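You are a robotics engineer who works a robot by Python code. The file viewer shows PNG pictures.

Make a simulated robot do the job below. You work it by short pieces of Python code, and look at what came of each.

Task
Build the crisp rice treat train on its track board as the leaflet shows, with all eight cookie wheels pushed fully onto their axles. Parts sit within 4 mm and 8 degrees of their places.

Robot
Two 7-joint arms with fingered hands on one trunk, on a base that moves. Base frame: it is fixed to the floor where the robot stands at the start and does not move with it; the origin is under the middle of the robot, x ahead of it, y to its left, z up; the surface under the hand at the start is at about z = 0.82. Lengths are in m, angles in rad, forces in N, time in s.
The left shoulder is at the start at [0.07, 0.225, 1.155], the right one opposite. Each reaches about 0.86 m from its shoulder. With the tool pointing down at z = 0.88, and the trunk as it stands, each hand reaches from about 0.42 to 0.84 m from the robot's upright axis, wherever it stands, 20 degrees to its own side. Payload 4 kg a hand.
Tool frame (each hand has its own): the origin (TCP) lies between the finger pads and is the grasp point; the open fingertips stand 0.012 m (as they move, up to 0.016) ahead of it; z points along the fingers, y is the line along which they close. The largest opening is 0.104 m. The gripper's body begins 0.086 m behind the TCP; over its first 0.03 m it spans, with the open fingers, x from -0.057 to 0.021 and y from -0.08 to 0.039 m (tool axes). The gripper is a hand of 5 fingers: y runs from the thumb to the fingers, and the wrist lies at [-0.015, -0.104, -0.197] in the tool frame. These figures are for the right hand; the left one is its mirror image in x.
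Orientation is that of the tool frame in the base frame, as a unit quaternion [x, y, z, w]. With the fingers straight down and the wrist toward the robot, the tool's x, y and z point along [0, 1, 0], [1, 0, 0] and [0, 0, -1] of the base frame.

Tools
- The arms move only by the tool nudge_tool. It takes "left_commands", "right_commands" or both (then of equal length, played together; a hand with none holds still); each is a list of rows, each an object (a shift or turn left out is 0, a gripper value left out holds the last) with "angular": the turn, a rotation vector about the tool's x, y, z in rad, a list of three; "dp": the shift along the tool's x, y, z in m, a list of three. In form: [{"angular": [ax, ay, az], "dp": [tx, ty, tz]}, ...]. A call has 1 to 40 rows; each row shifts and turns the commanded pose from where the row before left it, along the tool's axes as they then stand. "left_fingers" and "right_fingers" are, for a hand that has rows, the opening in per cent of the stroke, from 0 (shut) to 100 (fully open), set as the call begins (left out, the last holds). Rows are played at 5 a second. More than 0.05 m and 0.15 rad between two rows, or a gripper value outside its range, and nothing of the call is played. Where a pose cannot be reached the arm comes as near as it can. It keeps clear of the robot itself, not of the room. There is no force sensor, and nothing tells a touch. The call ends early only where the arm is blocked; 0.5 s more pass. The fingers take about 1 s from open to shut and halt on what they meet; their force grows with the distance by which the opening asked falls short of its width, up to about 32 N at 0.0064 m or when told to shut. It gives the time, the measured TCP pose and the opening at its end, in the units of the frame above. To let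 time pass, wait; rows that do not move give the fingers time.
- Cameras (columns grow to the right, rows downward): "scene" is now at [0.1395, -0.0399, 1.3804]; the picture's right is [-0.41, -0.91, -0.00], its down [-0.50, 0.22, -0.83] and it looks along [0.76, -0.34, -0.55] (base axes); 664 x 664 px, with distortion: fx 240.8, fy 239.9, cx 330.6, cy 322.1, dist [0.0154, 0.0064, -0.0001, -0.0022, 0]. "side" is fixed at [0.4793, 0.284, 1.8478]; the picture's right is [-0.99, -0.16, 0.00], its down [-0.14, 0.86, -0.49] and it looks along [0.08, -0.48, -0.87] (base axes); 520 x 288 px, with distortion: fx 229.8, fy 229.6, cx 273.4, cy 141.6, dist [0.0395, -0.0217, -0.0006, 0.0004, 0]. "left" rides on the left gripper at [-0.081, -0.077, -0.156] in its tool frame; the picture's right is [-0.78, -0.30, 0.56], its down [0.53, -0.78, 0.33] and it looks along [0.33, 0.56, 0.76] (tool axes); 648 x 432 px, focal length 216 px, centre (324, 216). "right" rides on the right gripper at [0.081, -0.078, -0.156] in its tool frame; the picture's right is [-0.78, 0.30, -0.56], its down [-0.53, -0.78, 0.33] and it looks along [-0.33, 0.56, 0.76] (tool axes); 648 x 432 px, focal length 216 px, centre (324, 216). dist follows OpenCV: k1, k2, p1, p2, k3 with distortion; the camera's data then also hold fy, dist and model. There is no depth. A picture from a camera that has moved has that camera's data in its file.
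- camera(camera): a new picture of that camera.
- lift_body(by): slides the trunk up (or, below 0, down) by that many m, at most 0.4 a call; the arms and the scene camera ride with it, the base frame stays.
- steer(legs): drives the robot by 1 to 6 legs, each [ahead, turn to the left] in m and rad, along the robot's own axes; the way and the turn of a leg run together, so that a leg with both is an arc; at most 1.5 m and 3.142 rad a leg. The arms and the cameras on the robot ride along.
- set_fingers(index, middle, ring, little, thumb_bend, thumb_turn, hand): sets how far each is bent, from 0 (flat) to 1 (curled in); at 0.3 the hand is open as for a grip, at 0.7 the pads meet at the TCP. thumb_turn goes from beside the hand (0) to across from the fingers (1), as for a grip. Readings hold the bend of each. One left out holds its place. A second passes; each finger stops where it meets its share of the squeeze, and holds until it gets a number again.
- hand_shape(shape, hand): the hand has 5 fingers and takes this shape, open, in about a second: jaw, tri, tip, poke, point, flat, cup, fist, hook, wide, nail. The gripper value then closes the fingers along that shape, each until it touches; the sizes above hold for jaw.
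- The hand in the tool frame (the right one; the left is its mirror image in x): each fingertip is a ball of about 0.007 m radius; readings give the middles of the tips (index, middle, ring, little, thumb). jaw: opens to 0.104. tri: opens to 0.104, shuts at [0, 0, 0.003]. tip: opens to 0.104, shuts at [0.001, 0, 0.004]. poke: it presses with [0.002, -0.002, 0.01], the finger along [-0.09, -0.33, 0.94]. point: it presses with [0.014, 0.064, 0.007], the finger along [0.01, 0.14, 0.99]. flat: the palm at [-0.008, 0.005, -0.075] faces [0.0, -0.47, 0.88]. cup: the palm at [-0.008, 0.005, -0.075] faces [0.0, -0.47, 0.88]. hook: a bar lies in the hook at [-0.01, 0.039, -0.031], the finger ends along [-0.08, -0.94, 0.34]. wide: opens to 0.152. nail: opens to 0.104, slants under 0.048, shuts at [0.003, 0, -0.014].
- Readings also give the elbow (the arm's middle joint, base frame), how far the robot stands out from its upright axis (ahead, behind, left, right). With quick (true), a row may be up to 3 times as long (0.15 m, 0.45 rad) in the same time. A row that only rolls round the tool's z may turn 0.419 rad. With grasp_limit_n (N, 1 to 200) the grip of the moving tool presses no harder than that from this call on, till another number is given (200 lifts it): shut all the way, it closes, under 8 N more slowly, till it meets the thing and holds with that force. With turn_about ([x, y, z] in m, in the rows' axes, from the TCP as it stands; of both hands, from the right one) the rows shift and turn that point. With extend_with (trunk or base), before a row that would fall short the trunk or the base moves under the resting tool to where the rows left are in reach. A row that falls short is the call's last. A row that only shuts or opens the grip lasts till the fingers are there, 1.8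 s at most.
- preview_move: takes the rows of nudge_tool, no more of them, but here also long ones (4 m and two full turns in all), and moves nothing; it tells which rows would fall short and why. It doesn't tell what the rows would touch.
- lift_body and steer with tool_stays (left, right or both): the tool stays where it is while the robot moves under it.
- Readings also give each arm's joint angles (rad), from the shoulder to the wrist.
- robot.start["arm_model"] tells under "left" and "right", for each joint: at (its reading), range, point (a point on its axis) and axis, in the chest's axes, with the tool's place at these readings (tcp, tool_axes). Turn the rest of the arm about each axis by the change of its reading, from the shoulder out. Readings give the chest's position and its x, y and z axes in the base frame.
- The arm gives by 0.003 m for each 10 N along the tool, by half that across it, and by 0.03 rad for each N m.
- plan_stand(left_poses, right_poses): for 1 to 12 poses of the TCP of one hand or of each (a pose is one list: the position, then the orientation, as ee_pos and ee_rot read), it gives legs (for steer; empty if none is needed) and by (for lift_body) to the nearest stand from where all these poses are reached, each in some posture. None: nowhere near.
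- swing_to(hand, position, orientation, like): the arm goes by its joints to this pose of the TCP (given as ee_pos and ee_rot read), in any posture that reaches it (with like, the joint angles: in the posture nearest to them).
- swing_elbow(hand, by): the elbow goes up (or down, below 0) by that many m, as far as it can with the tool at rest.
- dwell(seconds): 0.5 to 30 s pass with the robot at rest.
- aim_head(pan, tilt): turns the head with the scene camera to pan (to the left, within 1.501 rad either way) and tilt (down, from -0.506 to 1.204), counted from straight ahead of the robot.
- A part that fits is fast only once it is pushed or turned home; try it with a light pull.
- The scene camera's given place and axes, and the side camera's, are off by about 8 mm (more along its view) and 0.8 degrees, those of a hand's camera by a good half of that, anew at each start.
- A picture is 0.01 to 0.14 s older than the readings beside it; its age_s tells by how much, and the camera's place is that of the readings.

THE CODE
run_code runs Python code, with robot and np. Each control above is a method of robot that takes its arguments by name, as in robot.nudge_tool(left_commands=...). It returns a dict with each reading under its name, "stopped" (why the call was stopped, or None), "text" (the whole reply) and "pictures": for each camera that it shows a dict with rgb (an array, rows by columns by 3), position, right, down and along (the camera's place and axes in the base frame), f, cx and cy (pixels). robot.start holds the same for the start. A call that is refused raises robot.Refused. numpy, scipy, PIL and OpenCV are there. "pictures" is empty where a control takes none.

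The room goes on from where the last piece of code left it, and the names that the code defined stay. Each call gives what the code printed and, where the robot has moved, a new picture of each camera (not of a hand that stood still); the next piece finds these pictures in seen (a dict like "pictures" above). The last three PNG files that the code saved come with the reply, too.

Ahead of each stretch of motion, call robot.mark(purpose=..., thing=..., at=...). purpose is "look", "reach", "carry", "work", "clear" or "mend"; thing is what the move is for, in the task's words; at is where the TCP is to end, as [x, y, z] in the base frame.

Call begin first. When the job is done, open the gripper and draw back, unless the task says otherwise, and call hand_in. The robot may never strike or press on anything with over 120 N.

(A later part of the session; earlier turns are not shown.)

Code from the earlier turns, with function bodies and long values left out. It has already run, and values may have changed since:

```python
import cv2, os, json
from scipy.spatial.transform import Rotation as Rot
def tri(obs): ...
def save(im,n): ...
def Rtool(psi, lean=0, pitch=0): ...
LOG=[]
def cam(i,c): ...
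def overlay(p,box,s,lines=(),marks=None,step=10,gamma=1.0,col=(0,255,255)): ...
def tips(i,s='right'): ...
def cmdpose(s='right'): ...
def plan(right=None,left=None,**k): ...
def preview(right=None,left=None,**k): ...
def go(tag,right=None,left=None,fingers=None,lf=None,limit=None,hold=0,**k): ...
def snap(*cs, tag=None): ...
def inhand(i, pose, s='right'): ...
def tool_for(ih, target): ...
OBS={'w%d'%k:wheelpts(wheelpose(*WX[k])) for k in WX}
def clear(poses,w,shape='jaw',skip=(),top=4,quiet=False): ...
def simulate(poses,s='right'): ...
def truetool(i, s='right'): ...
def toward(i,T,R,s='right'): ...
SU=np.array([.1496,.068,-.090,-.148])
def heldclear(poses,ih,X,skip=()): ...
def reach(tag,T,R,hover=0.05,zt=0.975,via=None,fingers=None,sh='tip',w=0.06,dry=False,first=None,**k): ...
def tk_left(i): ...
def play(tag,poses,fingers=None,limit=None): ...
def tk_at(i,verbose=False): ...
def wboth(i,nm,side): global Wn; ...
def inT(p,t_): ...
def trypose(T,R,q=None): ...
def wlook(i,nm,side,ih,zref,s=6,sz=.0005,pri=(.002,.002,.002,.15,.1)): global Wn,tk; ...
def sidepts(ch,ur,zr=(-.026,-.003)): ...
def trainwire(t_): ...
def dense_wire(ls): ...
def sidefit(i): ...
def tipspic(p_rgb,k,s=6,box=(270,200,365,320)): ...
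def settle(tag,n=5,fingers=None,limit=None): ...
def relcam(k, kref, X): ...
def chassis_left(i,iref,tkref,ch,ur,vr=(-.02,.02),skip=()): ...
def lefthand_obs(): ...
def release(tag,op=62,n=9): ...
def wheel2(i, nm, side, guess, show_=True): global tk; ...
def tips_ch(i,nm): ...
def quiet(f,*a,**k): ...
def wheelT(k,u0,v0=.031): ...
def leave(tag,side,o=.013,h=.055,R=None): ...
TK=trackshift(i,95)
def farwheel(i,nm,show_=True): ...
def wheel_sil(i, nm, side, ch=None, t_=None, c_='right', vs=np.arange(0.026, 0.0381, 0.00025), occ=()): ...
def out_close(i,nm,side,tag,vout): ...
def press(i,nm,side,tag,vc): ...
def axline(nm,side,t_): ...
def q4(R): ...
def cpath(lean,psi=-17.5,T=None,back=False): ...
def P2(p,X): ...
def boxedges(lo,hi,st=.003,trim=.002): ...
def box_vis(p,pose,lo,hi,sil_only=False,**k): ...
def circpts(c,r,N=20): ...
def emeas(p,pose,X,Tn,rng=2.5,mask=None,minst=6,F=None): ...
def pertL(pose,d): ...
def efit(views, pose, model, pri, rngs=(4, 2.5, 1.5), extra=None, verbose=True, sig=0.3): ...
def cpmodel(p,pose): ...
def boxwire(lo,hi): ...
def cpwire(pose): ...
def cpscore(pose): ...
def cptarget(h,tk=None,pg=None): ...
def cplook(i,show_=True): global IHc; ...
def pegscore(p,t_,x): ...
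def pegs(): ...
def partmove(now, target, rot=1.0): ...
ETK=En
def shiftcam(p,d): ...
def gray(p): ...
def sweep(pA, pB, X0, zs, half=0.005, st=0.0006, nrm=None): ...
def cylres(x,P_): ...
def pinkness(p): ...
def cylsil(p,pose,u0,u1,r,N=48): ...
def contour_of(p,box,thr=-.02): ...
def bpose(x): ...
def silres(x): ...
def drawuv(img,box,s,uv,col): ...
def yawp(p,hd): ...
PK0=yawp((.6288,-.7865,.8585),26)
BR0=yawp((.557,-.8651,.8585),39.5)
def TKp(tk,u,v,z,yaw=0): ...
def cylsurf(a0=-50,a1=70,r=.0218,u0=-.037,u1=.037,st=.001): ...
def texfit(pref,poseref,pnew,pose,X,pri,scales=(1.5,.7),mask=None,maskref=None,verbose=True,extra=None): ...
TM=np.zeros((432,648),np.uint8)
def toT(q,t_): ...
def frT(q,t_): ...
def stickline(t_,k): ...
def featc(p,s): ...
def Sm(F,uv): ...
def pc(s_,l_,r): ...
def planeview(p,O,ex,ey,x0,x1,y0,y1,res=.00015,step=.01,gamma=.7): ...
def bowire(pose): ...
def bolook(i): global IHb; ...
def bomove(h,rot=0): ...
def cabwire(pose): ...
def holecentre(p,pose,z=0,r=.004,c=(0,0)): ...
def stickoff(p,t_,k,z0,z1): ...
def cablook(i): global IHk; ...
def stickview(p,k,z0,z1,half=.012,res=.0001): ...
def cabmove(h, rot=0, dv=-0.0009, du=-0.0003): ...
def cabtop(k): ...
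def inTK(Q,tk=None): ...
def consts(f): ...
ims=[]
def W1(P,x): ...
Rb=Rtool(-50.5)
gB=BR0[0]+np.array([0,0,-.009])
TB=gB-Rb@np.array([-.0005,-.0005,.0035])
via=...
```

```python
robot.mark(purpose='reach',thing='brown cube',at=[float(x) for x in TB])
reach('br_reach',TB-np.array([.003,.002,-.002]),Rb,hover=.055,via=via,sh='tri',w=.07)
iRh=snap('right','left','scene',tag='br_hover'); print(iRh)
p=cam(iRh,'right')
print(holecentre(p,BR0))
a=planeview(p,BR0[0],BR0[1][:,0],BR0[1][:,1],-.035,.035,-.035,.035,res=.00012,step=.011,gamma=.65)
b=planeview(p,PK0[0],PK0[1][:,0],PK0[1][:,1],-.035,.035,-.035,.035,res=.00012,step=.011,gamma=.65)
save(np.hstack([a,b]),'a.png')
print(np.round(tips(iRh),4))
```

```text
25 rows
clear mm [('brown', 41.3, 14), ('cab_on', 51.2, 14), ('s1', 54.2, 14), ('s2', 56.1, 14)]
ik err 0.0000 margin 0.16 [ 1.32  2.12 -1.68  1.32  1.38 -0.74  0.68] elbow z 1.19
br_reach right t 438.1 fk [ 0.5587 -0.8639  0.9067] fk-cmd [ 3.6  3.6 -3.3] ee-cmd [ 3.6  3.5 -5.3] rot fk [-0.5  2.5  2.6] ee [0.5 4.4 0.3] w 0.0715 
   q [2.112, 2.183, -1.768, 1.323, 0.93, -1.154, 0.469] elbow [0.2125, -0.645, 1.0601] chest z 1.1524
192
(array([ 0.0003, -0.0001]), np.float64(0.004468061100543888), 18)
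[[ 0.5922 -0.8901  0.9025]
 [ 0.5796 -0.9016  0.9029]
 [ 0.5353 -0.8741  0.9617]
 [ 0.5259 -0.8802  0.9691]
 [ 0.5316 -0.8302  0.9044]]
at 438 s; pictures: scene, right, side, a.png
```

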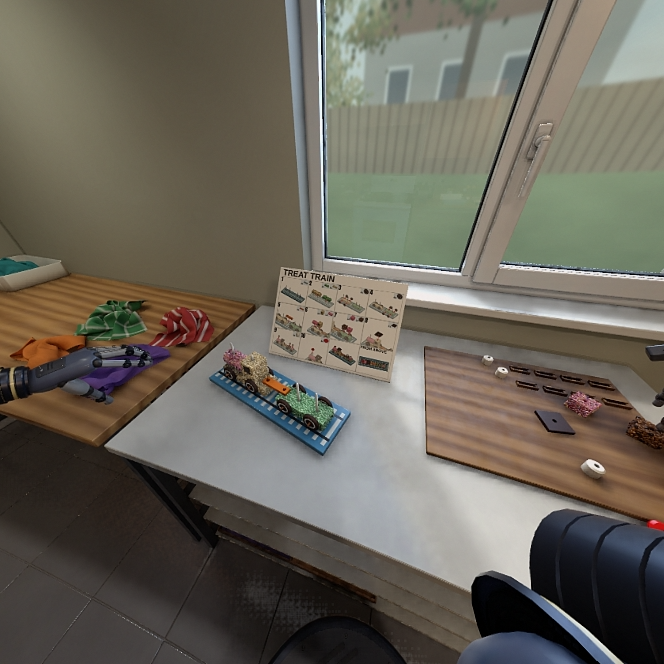

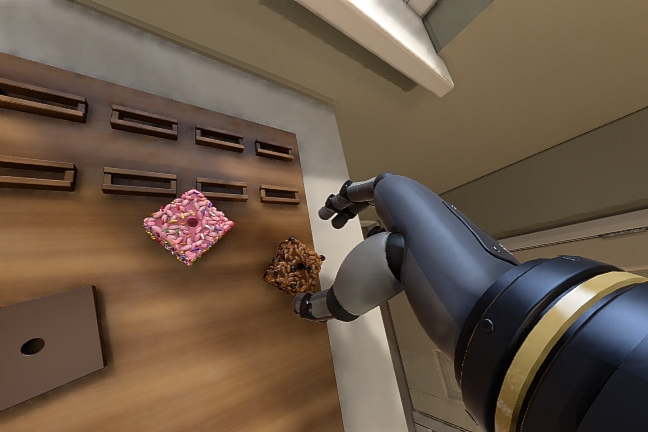

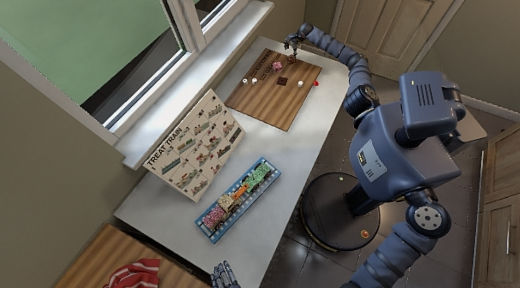

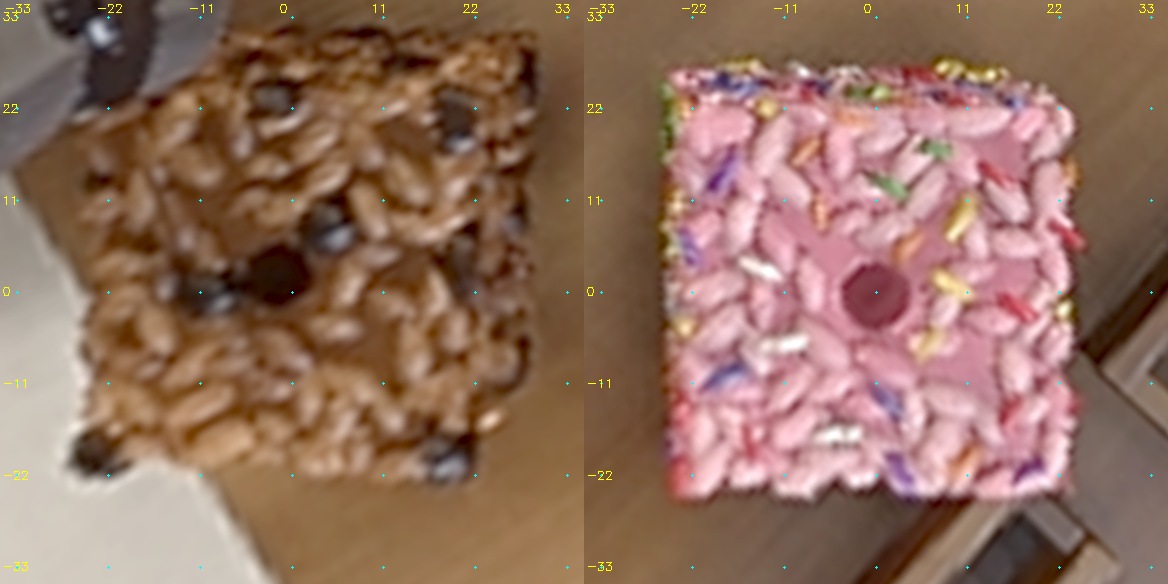

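```python
def holetri(P0,ks,c0=None):
    obs=[]
    for j,k in enumerate(ks):
        p=cam(k,'right')
        c=(0,0) if c0 is None else c0[j]
        h=holecentre(p,P0,c=c); print(k,h)
        obs.append((p,P2(p,W1(P0,[h[0][0],h[0][1],0])[None])[0]))
    return tri(obs)
p=cam(192,'right')
obs=[(cam(163,'right'),P2(cam(163,'right'),W1(BR0,[-.001,.0011,0])[None])[0]),(cam(164,'right'),P2(cam(164,'right'),W1(BR0,[-.0013,.002,0])[None])[0]),(p,P2(p,W1(BR0,[-.0018,.0022,0])[None])[0])]
print(tri(obs))
print(holetri(PK0,(163,164,58,192)))
X,_=tri(obs)
BR1=(X,BR0[1])
ims=[planeview(cam(k,'right'),BR1[0],BR1[1][:,0],BR1[1][:,1],-.04,.04,-.04,.04,res=.00018,step=.011,gamma=.6) for k in (163,164,192)]
Ob=np.r_[X[:2],.8295]
ims2=[planeview(cam(k,'right'),Ob,BR1[1][:,0],BR1[1][:,1],-.04,.04,-.04,.04,res=.00018,step=.011,gamma=.6) for k in (163,164,192)]
save(np.vstack([np.hstack(ims),np.hstack(ims2)]),'a.png')
```

```text
(array([ 0.5544, -0.8639,  0.8595]), [array([-0.11,  0.34]), array([ 0.24, -0.3 ]), array([-0.14, -0.07])])
163 (array([ 0.0006, -0.0011]), np.float64(0.0037302190350269834), 24)
164 (array([-0.0001, -0.0013]), np.float64(0.0037256699091972665), 23)
58 (array([-0.0002,  0.0003]), np.float64(0.0040772113695039915), 24)
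192 (array([-0.    , -0.0005]), np.float64(0.004047528832530874), 24)
(array([ 0.6289, -0.787 ,  0.8588]), [array([-0.11,  0.42]), array([-0.58, -0.24]), array([0.47, 1.28]), array([ 0.08, -0.  ])])
at 438 s; pictures: a.png
```

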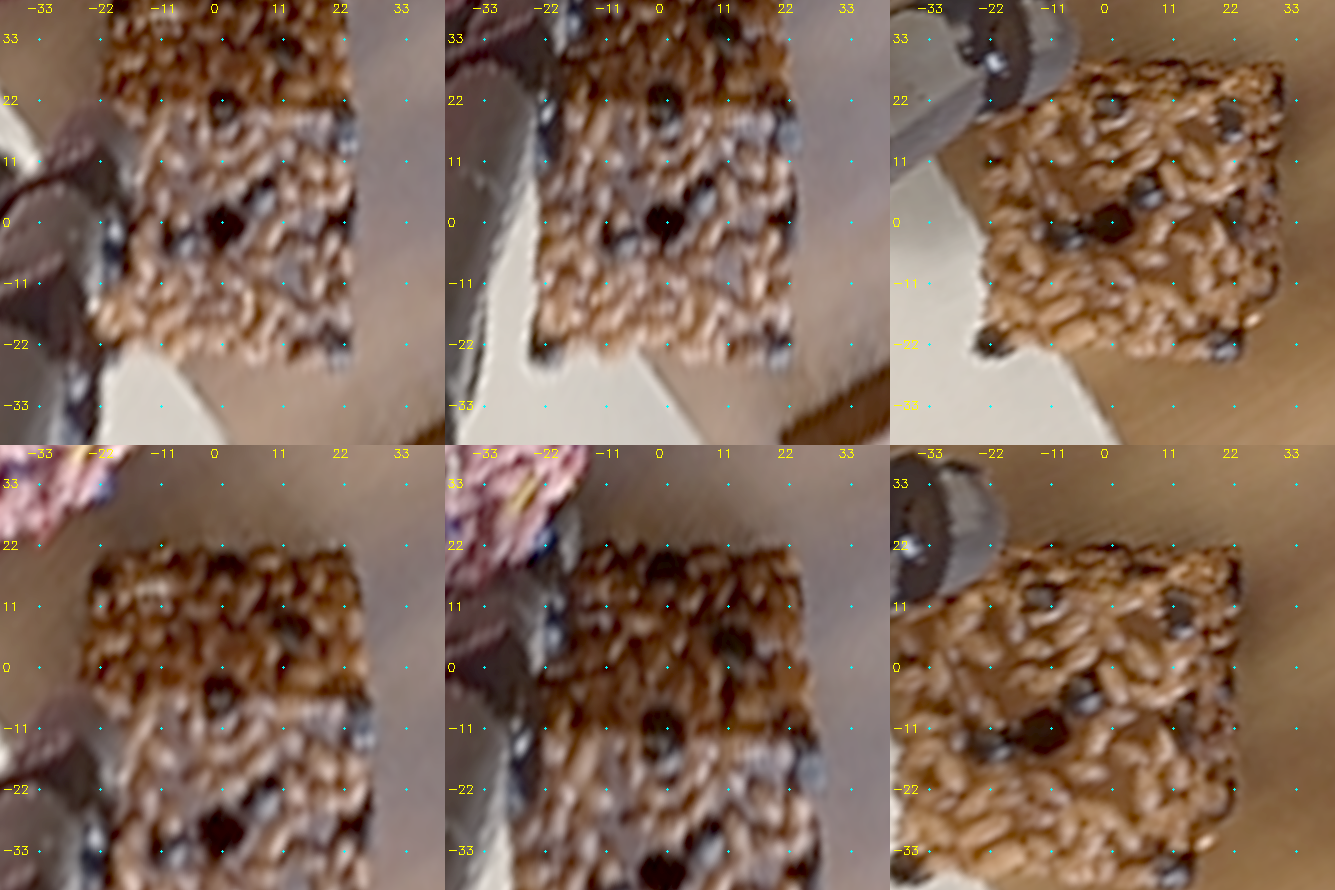

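```python
def Rz(d):
    a=np.radians(d); return np.array([[np.cos(a),-np.sin(a),0],[np.sin(a),np.cos(a),0],[0,0,1.]])
BR1=(X.copy(),Rz(38.5))
Rb=Rtool(38.5-90)
GO=np.array([-.0005,-.0005,.0035])
TB=BR1[0]+np.array([0,0,-.009])-Rb@GO
tg=toward(192,TB,Rb); print(tg[0],cmdpose()[0])
r=go('br_down',right=[tg])
iRd=snap('right',tag='br_down_look'); print(iRd)
g=np.mgrid[-.019:.0191:.001,-.019:.0191:.001].reshape(2,-1).T
XT=np.c_[g,np.zeros(len(g))+.0005]
p=cam(iRd,'right')
q,n_=texfit(cam(192,'right'),BR1,p,BR1,XT,(.002,.002,.001,.005,.005,.01),scales=(1.5,.7),mask=TM,maskref=TM)
print(q[0])
print(np.round((tips(iRd)-q[0])@q[1]*1e3,1))
save(overlay(p,(235,170,385,330),5,lines=[W1(q,np.zeros(3))+L@q[1].T for L in boxwire((-.022,-.022,-.03),(.022,.022,0))]),'a.png')
```

```text
[ 0.5515 -0.8675  0.8573] [ 0.5551 -0.8675  0.91  ]
br_down right t 439.0 fk [ 0.5556 -0.8651  0.8524] fk-cmd [ 4.1  2.4 -4.9] ee-cmd [ 4.   2.2 -5.9] rot fk [-2.2 -0.4 -2.1] ee [ 0.2  0.6 -5. ] w 0.0715 
   q [2.155, 2.213, -1.92, 1.29, 0.899, -1.026, 0.532] elbow [0.2097, -0.6373, 1.0468] chest z 1.1524
193
texfit ncc 0.92 n 1258 d [ 0.1  0.3  0.2  0.  -0.2  4.3] sd [0.3 0.3 0.5 4.6 4.7 4.9]
[ 0.5543 -0.8636  0.8597]
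[[  8.8 -45.4 -11.7]
 [ -8.3 -44.3 -11.1]
 [-24.5   5.5  47.5]
 [-35.7   6.9  54.9]
 [  1.1  41.2  -9.9]]
at 439 s; pictures: scene, right, side, a.png
```

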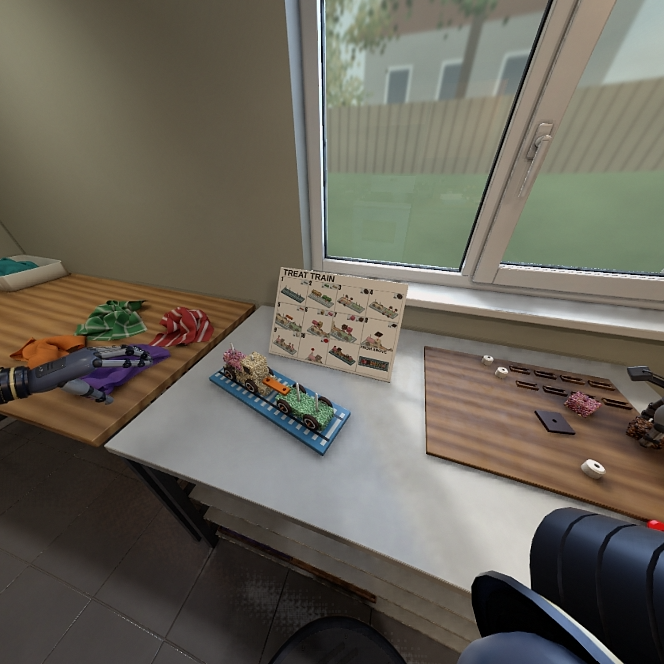

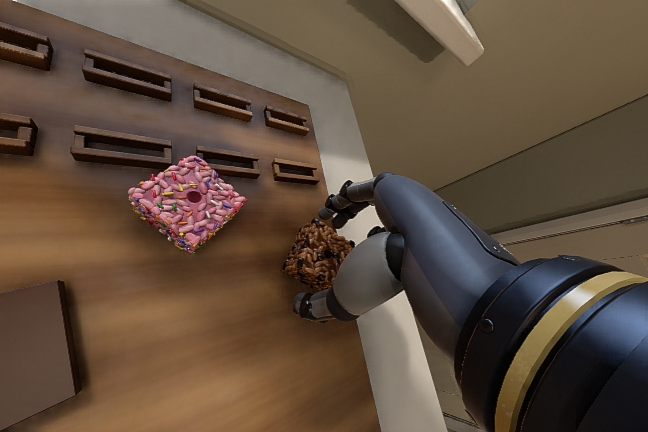

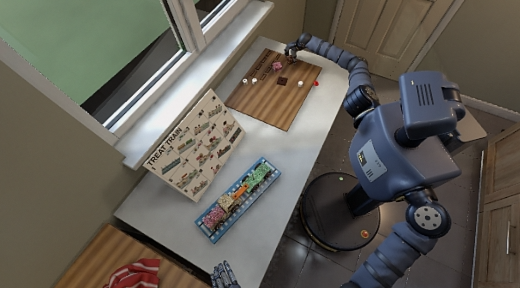

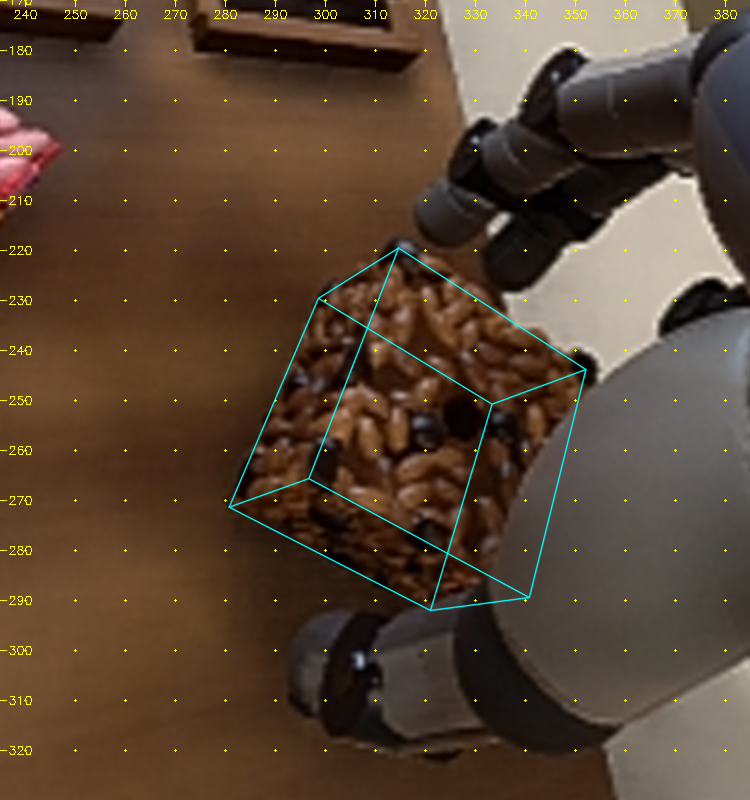

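```python
c,Rc=cmdpose()
d=q[1]@np.array([-.0005,.0015,.002])
r=go('br_grip',right=[(c+d,Rc)],fingers=0,limit=14,hold=4)
r=settle('br_grip_s',3)
iRg=snap('right',tag='br_grip_look'); print(iRg)
p=cam(iRg,'right')
q2,n_=texfit(cam(iRd,'right'),q,p,q,XT,(.003,.003,.001,.01,.01,.05),scales=(1.5,.7),mask=TM,maskref=TM)
print(q2[0])
print(np.round((tips(iRg)-q2[0])@q2[1]*1e3,1))
def cubewire(q,h=.022,z=.03): return [q[0]+L@q[1].T for L in boxwire((-h,-h,-z),(h,h,0))]
save(overlay(p,(235,170,385,330),5,lines=cubewire(q2)),'a.png')
```

```text
br_grip right t 440.4 fk [ 0.5544 -0.8641  0.8555] fk-cmd [ 4.3  2.5 -3.8] ee-cmd [ 3.2  1.7 -4.9] rot fk [-2.1 -2.8 -2.5] ee [ 0.2  0.6 -5. ] w 0.0421 
   q [2.149, 2.218, -1.909, 1.302, 0.899, -1.033, 0.534] elbow [0.2057, -0.64, 1.0463] chest z 1.1524
br_grip_s t 441.5 w 0.0384 tips [[0.0088, 0.0255, 0.0042], [0.001, -0.0303, 0.0032]] [0.56, 0.57, 1.0, 1.0, 0.54, 1.0]
195
texfit ncc 0.93 n 1255 d [  0.    2.6   0.8   1.   -0.1 -37.5] sd [0.2 0.2 0.4 6.9 7.7 4.8]
[ 0.5527 -0.8615  0.8605]
[[  8.8 -28.3  -9.2]
 [ -8.  -27.4  -9.1]
 [-25.2   3.4  56.4]
 [-36.5   3.8  63. ]
 [ -0.5  27.3  -8.5]]
at 441 s; pictures: scene, right, side, a.png
```

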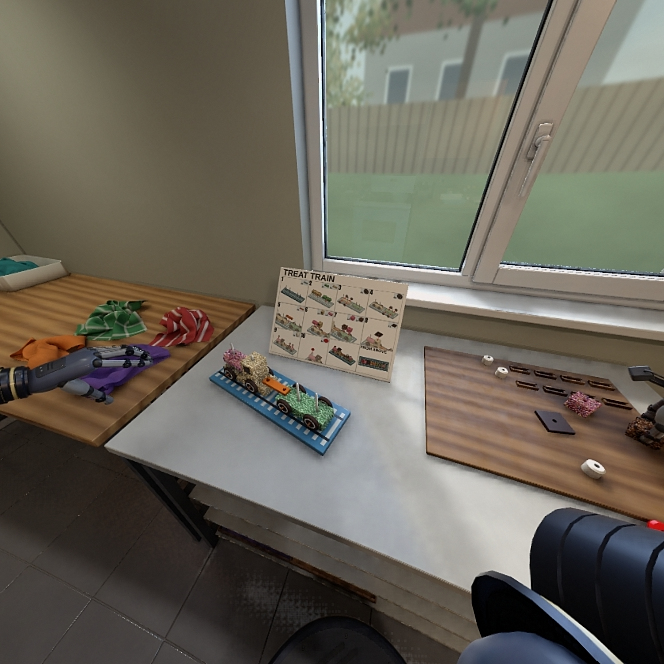

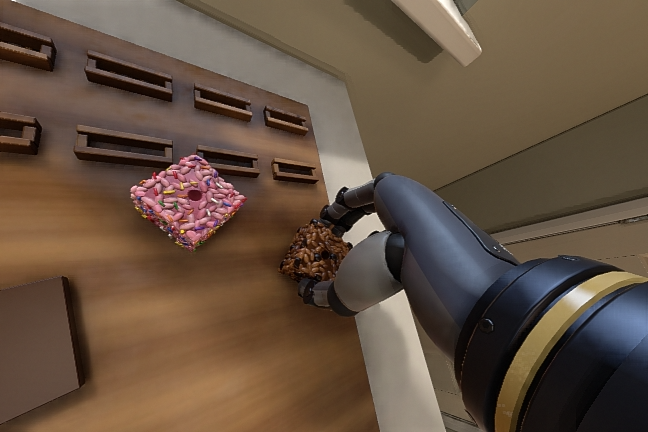

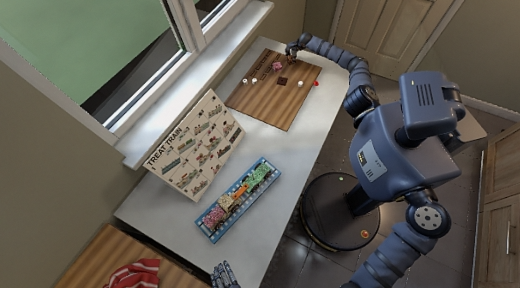

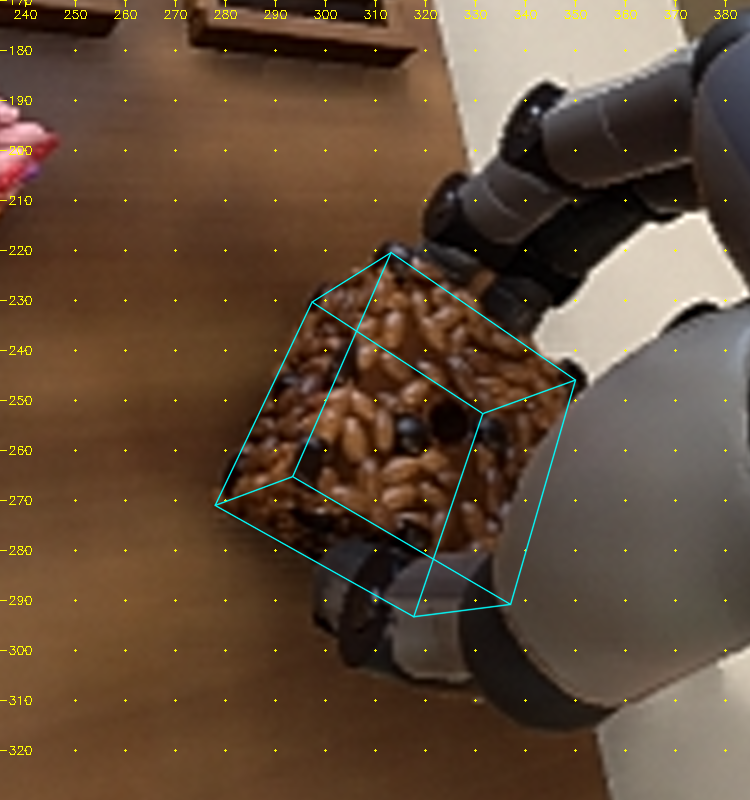

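```python
q2,n_=texfit(cam(iRd,'right'),q,p,q,XT,(.003,.003,.0002,.005,.005,.05),scales=(1.5,.7),mask=TM,maskref=TM)
RREF=cam(iRg,'right'); RPOSE=q2
IHr=inhand(iRg,q2); print(IHr)
tgt=TKp(TK,SU[2],0,.097+.012+.030,0)
Tt,Rt=tool_for(IHr,tgt); print(Tt,np.round(Rt,3))
c,Rc=cmdpose()
Th=Tt-np.array([.003,.002,-.002])
wp=[(c+np.array([0,0,.05]),Rc),(np.array([.56,-.76,.965]),Rtool(-48)),(np.array([.60,-.40,1.0]),Rtool(-40)),(Th+np.array([-.006,-.03,.025]),Rt),(Th,Rt)]
pl=plan(right=wp,blend=.03)
print(type(pl), len(pl['right']) if isinstance(pl,dict) else len(pl))
OBS.pop('brown',None)
P_=pl['right']
clear(P_,.044,'tri')
Xc=np.array([[x,y,z] for x in (-.022,0,.022) for y in (-.022,0,.022) for z in (-.03,-.015,0)])
print(heldclear(P_[3:],IHr,Xc))
simulate(P_)
```

```text
texfit ncc 0.92 n 1255 d [ -0.3   2.3   0.1  -0.9   0.3 -36.7] sd [0.1 0.1 0.2 4.4 4.6 4.5]
(array([ 0.0005, -0.0026, -0.0045]), array([[ 0.9996,  0.0267,  0.0007],
       [ 0.0267, -0.9996,  0.0029],
       [ 0.0008, -0.0029, -1.    ]]))
[ 0.6249 -0.0496  0.9686] [[ 0.529  0.849  0.003]
 [ 0.849 -0.529 -0.001]
 [ 0.001  0.003 -1.   ]]
<class 'dict'> 23
clear mm [('s2', 34.1, 14), ('s3', 51.6, 14), ('pink', 72.9, 2), ('on_gF-1', 79.6, 2)]
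held clear mm [('s2', 13.9), ('s3', 30.0), ('pink', 63.6), ('on_gF1', 64.8)]
None
ik err 0.0025 margin 0.00 [ 1.94  0.38 -1.97  1.79  1.37 -1.69  2.31] elbow z 1.26
at 441 s; pictures: none, as the robot has not moved
```

```python
print([np.round(j['range'],2).tolist() for j in (robot.start['arm_model']['right']['joints'] if isinstance(robot.start['arm_model']['right'],dict) and 'joints' in robot.start['arm_model']['right'] else [])])
print(type(robot.start['arm_model']['right']))
o=preview(right=wp,blend=.03)
print(o if not isinstance(o,dict) else o.get('text'))
```

```text
[]
<class 'dict'>
23 rows: every row is in reach
right fingertips at the last pose, as now bent (base frame): [[0.651, -0.055, 0.964], [0.641, -0.069, 0.964], [0.606, -0.066, 1.03], [0.6, -0.076, 1.036], [0.599, -0.032, 0.965]]
every row is in reach
right fingertips at the last pose, as now bent (base frame): [[0.651, -0.055, 0.964], [0.641, -0.069, 0.964], [0.606, -0.066, 1.03], [0.6, -0.076, 1.036], [0.599, -0.032, 0.965]]
at 441 s; pictures: scene, side
```

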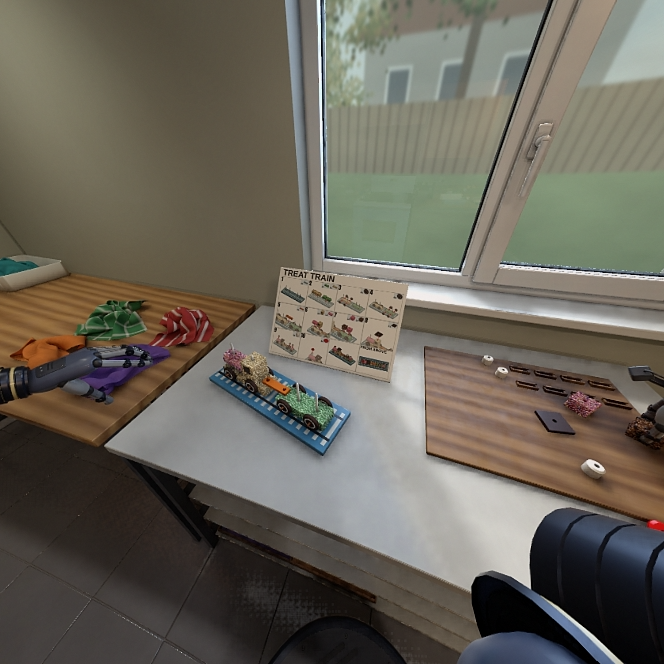

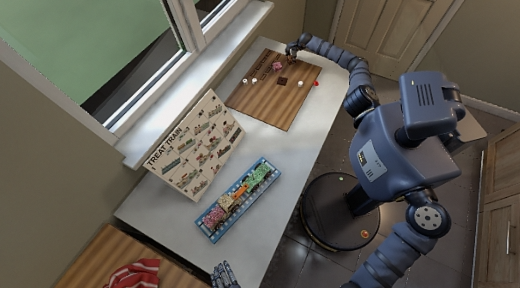

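```python
print(robot.start['arm_model']['right'].keys(), robot.start['arm_model']['right'].get('range'))
robot.mark(purpose='carry',thing='brown cube',at=[float(x) for x in tool_for(IHr,TKp(TK,SU[2],0,.063,0))[0]])
r=go('br_carry',right=wp,blend=.03)
iRc=snap('right','left','scene',tag='br_over'); print(iRc)
def compose(A,B): return (A[0]+A[1]@B[0],A[1]@B[1])
def partlook(i,REF,POSE,IH,X,k,wire,h,box=(235,170,385,330),pri=(.002,.002,.0005,.02,.02,.03),fit=True):
    p=cam(i,'right'); q0=compose(truetool(i),IH)
    q,n_=texfit(REF,POSE,p,q0,X,pri,scales=(1.4,.8),mask=TM,maskref=TM) if fit else (q0,0)
    t_=tk_at(i)
    top=inTK(q[0],t_); bot=inTK(q[0]+q[1]@np.array([0,0,-h]),t_)
    print('hole top',np.round((top-[SU[k],0,0])*1e3,1),'bottom',np.round((bot-[SU[k],0,0])*1e3,1),'ypr',np.round(Rot.from_matrix(t_[1].T@q[1]).as_euler('ZYX',degrees=True),1))
    a=overlay(p,box,5,lines=wire(q)+[stickline(t_,k)],gamma=.8)
    pL=cam(i,'left'); tl=quiet(tk_left,i)
    ql=compose(tl,(inTK(q[0],t_),t_[1].T@q[1]))
    uv=P2(pL,ql[0][None])[0].astype(int)
    b=overlay(pL,(uv[0]-40,uv[1]-35,uv[0]+40,uv[1]+45),10,lines=wire(ql)+[stickline(tl,k)],gamma=.8)
    hh=min(len(a),len(b)); save(np.hstack([a[:hh],b[:hh]]),'a.png')
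    return q,t_,tl
qn,tn,tl=partlook(iRc,RREF,RPOSE,IHr,XT,2,cubewire,.03)
```

```text
dict_keys(['at', 'range', 'point', 'axis', 'slides', 'tcp', 'tool_axes']) [[-1.15192, 2.96706], [-0.40143, 2.56563], [-2.56563, 2.56563], [0.03491, 2.51327], [-2.86234, 2.86234], [-2.00713, 2.00713], [-3.00197, 3.00197]]
br_carry right t 446.6 fk [ 0.6272 -0.0489  0.9683] fk-cmd [ 5.1  2.4 -2.4] ee-cmd [ 3.4  3.2 -2.6] rot fk [ 3.2  3.2 -3.5] ee [ 1.7  5.6 -1.3] w 0.0366 
   q [1.869, 0.398, -1.902, 1.768, 1.319, -1.742, 2.29] elbow [0.5537, -0.3087, 1.2392] chest z 1.154
196
texfit ncc 0.82 n 1324 d [-0.5 -0.6  0.3  1.9  4.2  4.7] sd [ 0.2  0.2  0.3  9.1 10.4  6.1]
Traceback (most recent call last):
  File "code296", line 9, in partlook
    t_=tk_at(i)
  File "code99", line 8, in tk_at
    if i not in TKAT: TKAT[i]=fit_track(i,'right',TK,occl(),verbose=verbose)
                                                     ~~~~^^
  File "code66", line 9, in occl
    def occl(tk=None): return [W_(inTK(ETK,tk),np.vstack(EL)),W_(inTK(GTK,tk),np.vstack(GL))]+[wheelpts(inTK(q,tk)) for q in WON.values()]+list(EXTRA_OCC)
                                  ~~~~^^^^^^^^
  File "code286", line 5, in inTK
    return (np.asarray(Q)-P[0])@P[1]
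            ~~~~~~~~~~^^^
ValueError: setting an array element with a sequence. The requested array has an inhomogeneous shape after 2 dimensions. The detected shape was (2, 3) + inhomogeneous part.
at 447 s; pictures: scene, right, side
```

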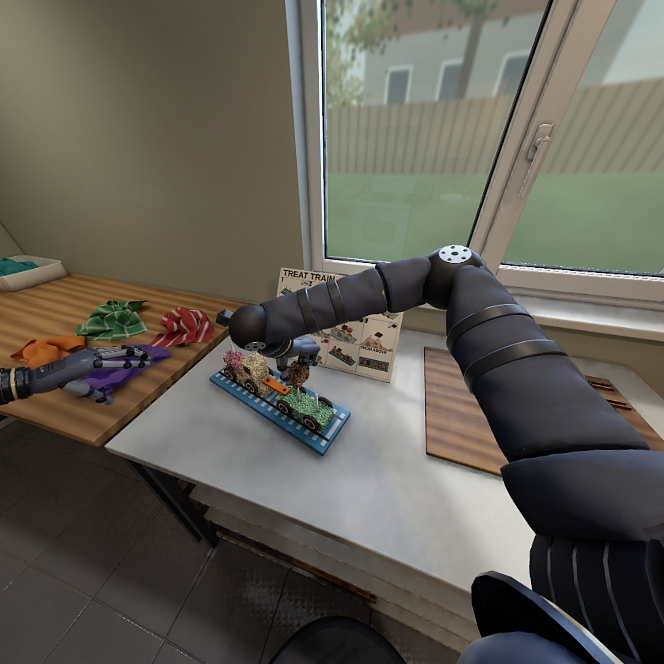

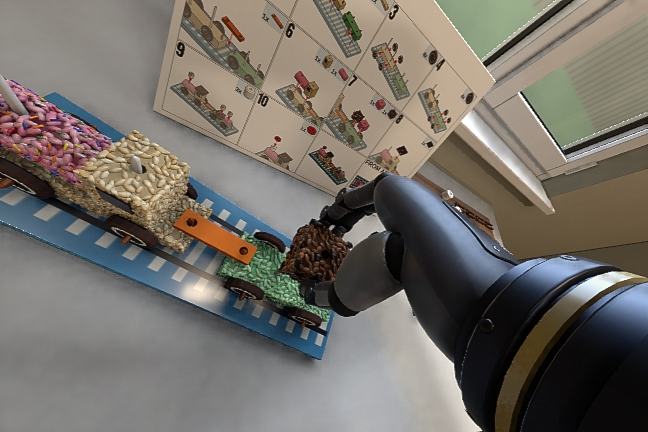

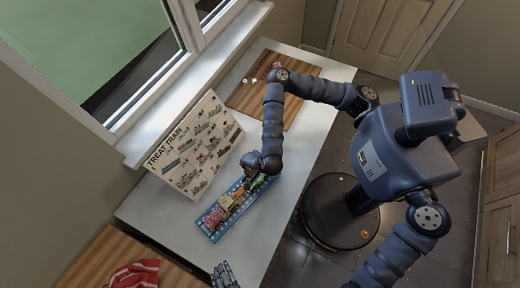

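```python
import types
def allnames(c):
    s=set(c.co_names)
    for k in c.co_consts:
        if hasattr(k,'co_code'): s|=allnames(k)
    return s
mine=['inTK','Rz','compose','W1','GO','TKP','P_','X','XT','Xc','TB','g','q','OBS2','BR1','cubewire','holetri','consts','wp','via','RREF','RPOSE','tl','tn','qn','Tt','Rt','Th','Rb','gB','obs','ims','Ob','tg','d','pl','o','Q']
for n,f in list(globals().items()):
    if isinstance(f,types.FunctionType) and f.__code__.co_filename.startswith('code'):
        u=allnames(f.__code__)&set(mine)
        if u: print(n,f.__code__.co_filename,u)
```

```text
res code6 {'obs'}
BA code36 {'TB'}
eng_target code57 {'inTK'}
axle code65 {'inTK'}
occl code66 {'inTK'}
wlook code122 {'inTK'}
wmove code67 {'inTK'}
wheel_on code70 {'inTK'}
chassis_now code74 {'inTK'}
tipshift code83 {'inTK'}
addwheel code85 {'inTK'}
wleft code109 {'inTK'}
wboth code111 {'inTK'}
trainwire code123 {'inTK'}
sidefit code124 {'inTK'}
chassis_left code140 {'inTK'}
relcam code138 {'inTK'}
wheel2 code148 {'inTK'}
tips_ch code150 {'inTK'}
farwheel code159 {'inTK'}
wheel_sil code161 {'inTK'}
bomove code258 {'q'}
cabmove code271 {'q'}
holetri code291 {'W1'}
partlook code296 {'inTK', 'compose'}
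at 447 s; pictures: none, as the robot has not moved
```

```python
def toK(Q,tk=None):
    P=TK if tk is None else tk
    return (np.asarray(Q)-P[0])@P[1]
def inTK(q,tk=None):
    return compose(TK if tk is None else tk,q)
print(ETK[0],inTK(ETK)[0])
def partlook(i,REF,POSE,IH,X,k,wire,h,box=(235,170,385,330),pri=(.002,.002,.0005,.02,.02,.03),fit=True):
    p=cam(i,'right'); q0=compose(truetool(i),IH)
    q,n_=texfit(REF,POSE,p,q0,X,pri,scales=(1.4,.8),mask=TM,maskref=TM) if fit else (q0,0)
    t_=tk_at(i)
    top=toK(q[0],t_); bot=toK(q[0]+q[1]@np.array([0,0,-h]),t_)
    print('hole top',np.round((top-[SU[k],0,0])*1e3,1),'bottom',np.round((bot-[SU[k],0,0])*1e3,1),'ypr',np.round(Rot.from_matrix(t_[1].T@q[1]).as_euler('ZYX',degrees=True),1))
    a=overlay(p,box,5,lines=wire(q)+[stickline(t_,k)],gamma=.8)
    pL=cam(i,'left'); tl=quiet(tk_left,i)
    ql=compose(tl,(toK(q[0],t_),t_[1].T@q[1]))
    uv=P2(pL,ql[0][None])[0].astype(int)
    b=overlay(pL,(uv[0]-40,uv[1]-30,uv[0]+40,uv[1]+50),10,lines=wire(ql)+[stickline(tl,k)],gamma=.8)
    hh=min(len(a),len(b)); save(np.hstack([a[:hh],b[:hh]]),'a.png')
    return q,t_,tl
qn,tn,tl=partlook(iRc,RREF,RPOSE,IHr,XT,2,cubewire,.03)
print(tn[0]-TK[0],tl[0]-TK[0])
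```

```text
[0.1507 0.0005 0.0301] [0.7552 0.1533 0.8642]
texfit ncc 0.82 n 1324 d [-0.5 -0.6  0.3  1.9  4.2  4.7] sd [ 0.2  0.2  0.3  9.1 10.4  6.1]
hole top [  0.1  -1.5 138.5] bottom [ -0.1  -1.3 108.5] ypr [0.  0.3 0.4]
[0.0014 0.0009 0.0007] [ 0.0001 -0.0002 -0.0004]
at 447 s; pictures: a.png
```

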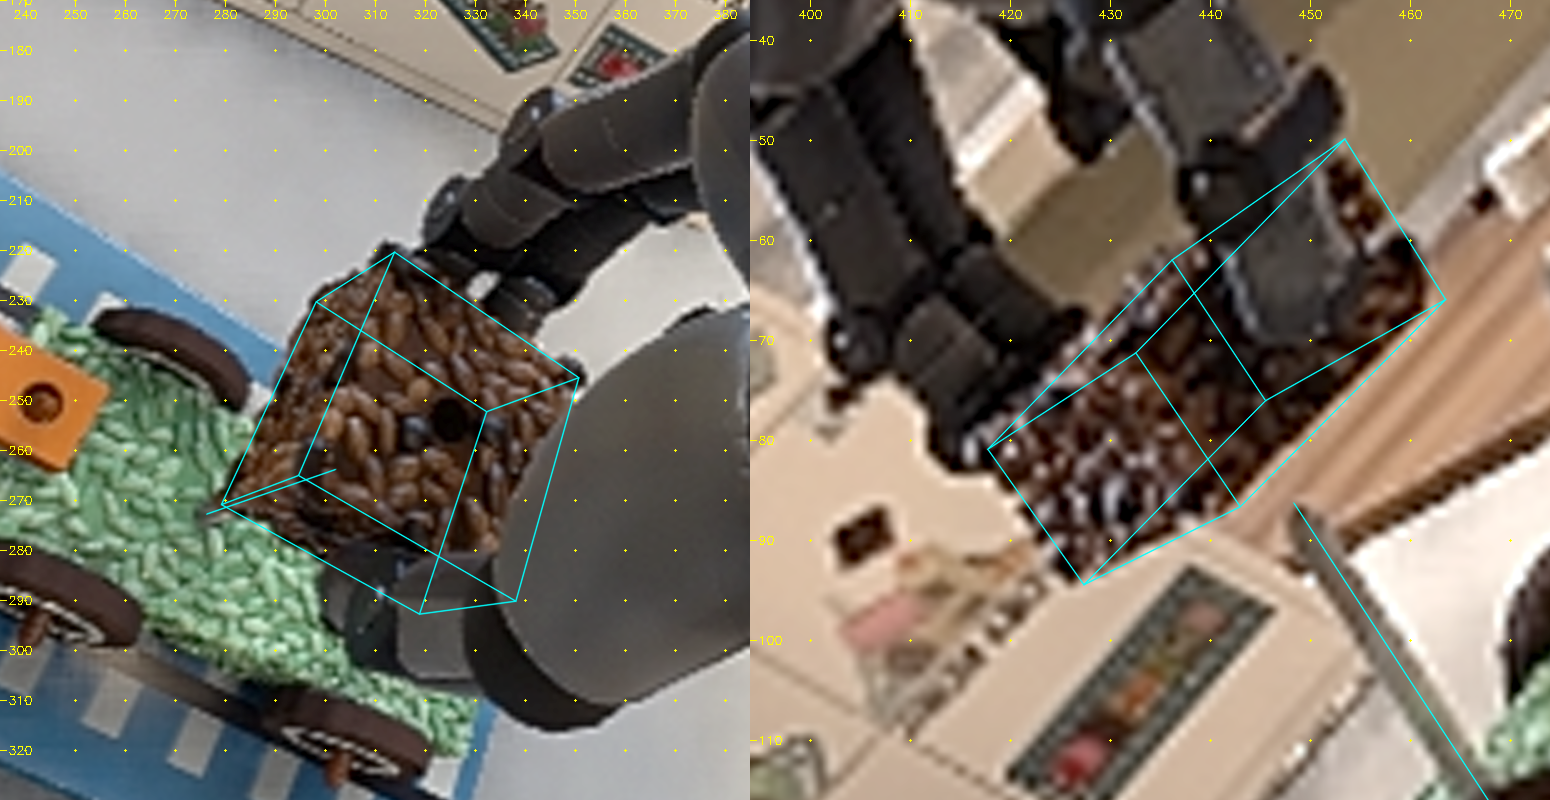

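```python
def sideview(i,k,z0,z1,half=.045,res=.0001,c='left',tl=None,lines=()):
    p=cam(i,c); tl=(quiet(tk_left,i) if c=='left' else tk_at(i)) if tl is None else tl
    O=W1(tl,[SU[k],0,0]); d=O-p['position']; d[2]=0; d/=np.linalg.norm(d)
    ex=np.array([d[1],-d[0],0]); ez=np.array([0,0,1.])
    im=planeview(p,O,ex,-ez,-half,half,-z1,-z0,res=res,step=.005,gamma=.75)
    for L in lines:
        # project onto this plane along rays
        C=p['position']; t=((O-C)@d)/((L-C)@d); Q=C+(L-C)*t[:,None]
        uv=np.c_[((Q-O)@ex+half)/res,(z1-(Q-O)@ez)/res]
        cv2.polylines(im,[np.round(uv*16).astype(np.int32)],False,(0,255,255),1,cv2.LINE_AA,4)
    print('ex in track',np.round(tl[1].T@ex,2))
    return im
ql=compose(tl,(toK(qn[0],tn),tn[1].T@qn[1]))
im=sideview(iRc,2,.06,.15,lines=cubewire(ql)+[stickline(tl,2)])
save(im,'a.png')
```

```text
ex in track [-0.82  0.58 -0.  ]
at 447 s; pictures: a.png
```

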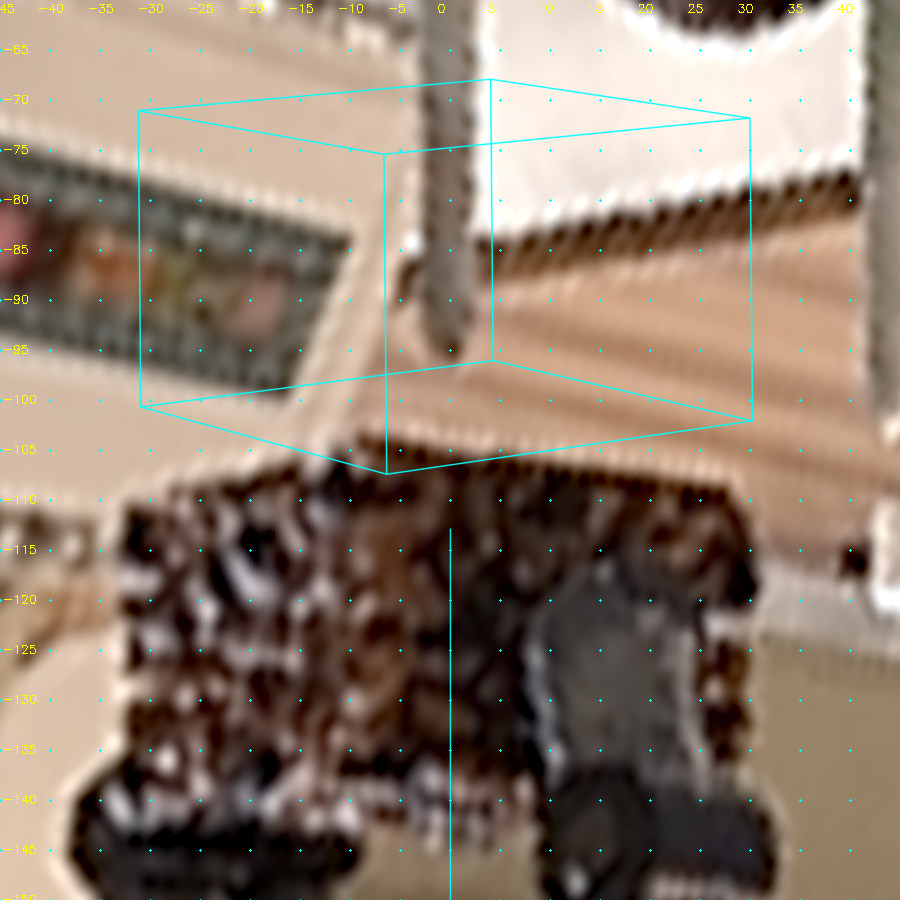

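```python
def sideview(i,k,z0,z1,half=.045,res=.0001,c='left',tl=None,lines=()):
    p=cam(i,c); tl=(quiet(tk_left,i) if c=='left' else tk_at(i)) if tl is None else tl
    O=W1(tl,[SU[k],0,0]); d=O-p['position']; d[2]=0; d/=np.linalg.norm(d)
    ex=np.array([d[1],-d[0],0]); ez=np.array([0,0,1.])
    im=planeview(p,O,ex,ez,-half,half,z0,z1,res=res,step=.005,gamma=.75)
    for L in lines:
        C=p['position']; t=((O-C)@d)/((L-C)@d); Q=C+(L-C)*t[:,None]
        uv=np.c_[((Q-O)@ex+half)/res,(z1-(Q-O)@ez)/res]
        cv2.polylines(im,[np.round(uv*16).astype(np.int32)],False,(0,255,255),1,cv2.LINE_AA,4)
    print('ex in track',np.round(tl[1].T@ex,2))
    return im
a=partmove(qn,TKp(tn,SU[2]-.0002,.0003,.131,0)); b=partmove(qn,TKp(tn,SU[2]-.0002,.0003,.108,0))
print(a[0],b[0])
def steps(a,b,n): return [(a[0]+(b[0]-a[0])*t,b[1]) for t in np.linspace(0,1,n+1)[1:]]
r=play('br_in',[a]+steps(a,b,4))
i=snap('right','left',tag='br_in_look'); print(i)
qn,tn,tl=partlook(i,RREF,RPOSE,IHr,XT,2,cubewire,.03)
```

```text
[ 0.6204 -0.0505  0.9631] [ 0.6205 -0.0505  0.9401]
br_in right t 448.0 fk [ 0.6235 -0.0487  0.9377] fk-cmd [ 2.7  1.8 -2.4] ee-cmd [ 2.2  1.3 -2.3] rot fk [ 2.1 -0.4 -3.4] ee [ 2.9 -0.5 -2.6] w 0.0366 
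   q [1.815, 0.386, -1.93, 1.784, 1.264, -1.721, 2.346] elbow [0.5553, -0.302, 1.2229] chest z 1.154
197
texfit ncc 0.84 n 1324 d [-0.4 -0.8  0.3  1.8  6.1  4.2] sd [ 0.2  0.2  0.4  9.3 10.4  6.1]
hole top [ -1.2   0.6 108.7] bottom [-1.2  0.5 78.7] ypr [-0.1 -0.1 -0.2]
at 448 s; pictures: scene, right, side, a.png
```

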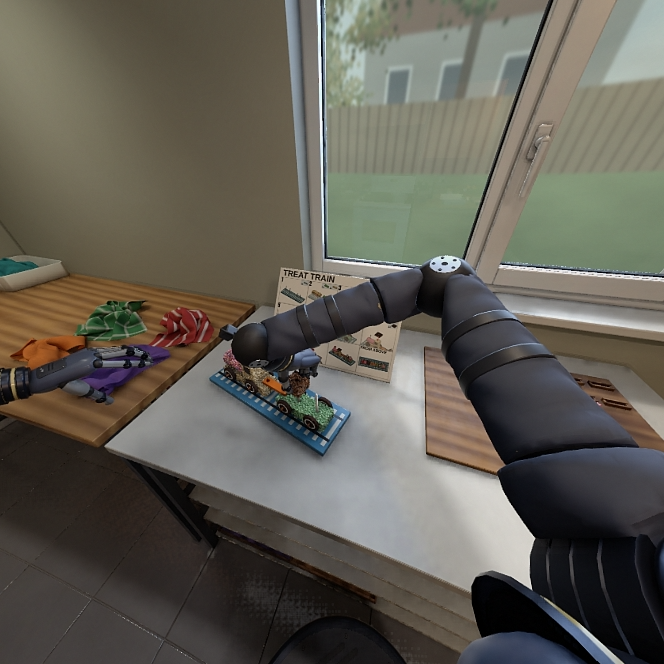

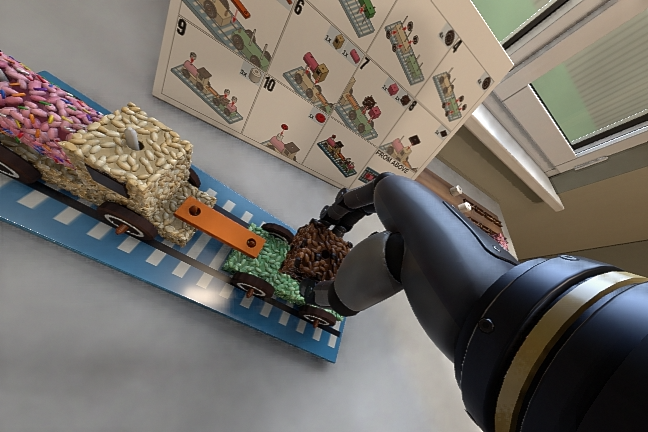

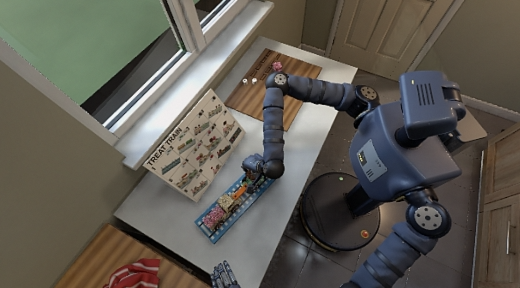

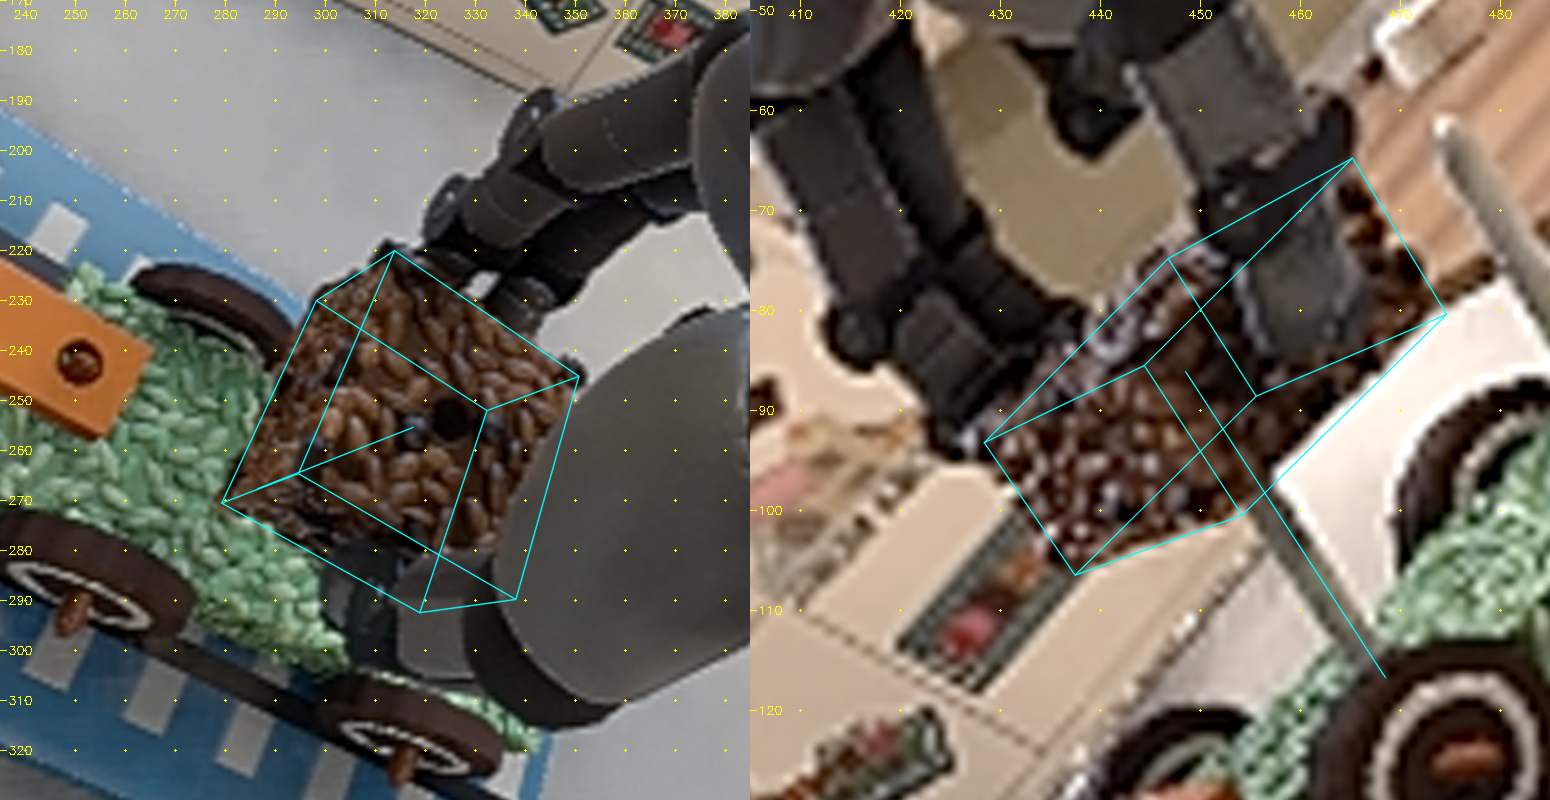

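```python
a=cmdpose(); b=partmove(qn,TKp(tn,SU[2]-.0005,.0003,.0625,0))
mid_=(b[0]+np.array([0,0,.006]),b[1])
r=play('br_seat',steps(a,mid_,5)+steps(mid_,b,2))
i=snap('right','left',tag='br_seat_look'); print(i)
qn,tn,tl=partlook(i,RREF,RPOSE,IHr,XT,2,cubewire,.03)
print(np.round(toK(tips(i),tn)*1e3,1))
```

```text
br_seat right t 449.7 fk [ 0.6249 -0.0467  0.8926] fk-cmd [ 3.5  2.9 -1.3] ee-cmd [ 1.9  2.6 -3.4] rot fk [ 1.4  3.4 -1.4] ee [ 2.3  2.9 -3.7] w 0.0367 
   q [1.74, 0.365, -1.981, 1.754, 1.203, -1.66, 2.379] elbow [0.5581, -0.2954, 1.1975] chest z 1.1543
198
texfit ncc 0.67 n 1324 d [-0.4 -0.5  0.6 -0.6  9.   5.5] sd [ 0.2  0.2  0.4  9.8 11.1  6.1]
hole top [ 0.4  0.8 63.1] bottom [ 0.3  0.8 33.1] ypr [ 0.1  0.3 -0. ]
[[ -81.4  -26.8   54.3]
 [ -97.6  -26.    53.6]
 [-114.8    2.   123.1]
 [-126.7    2.   127.4]
 [ -90.4   29.6   55.4]]
at 450 s; pictures: scene, right, side, a.png
```

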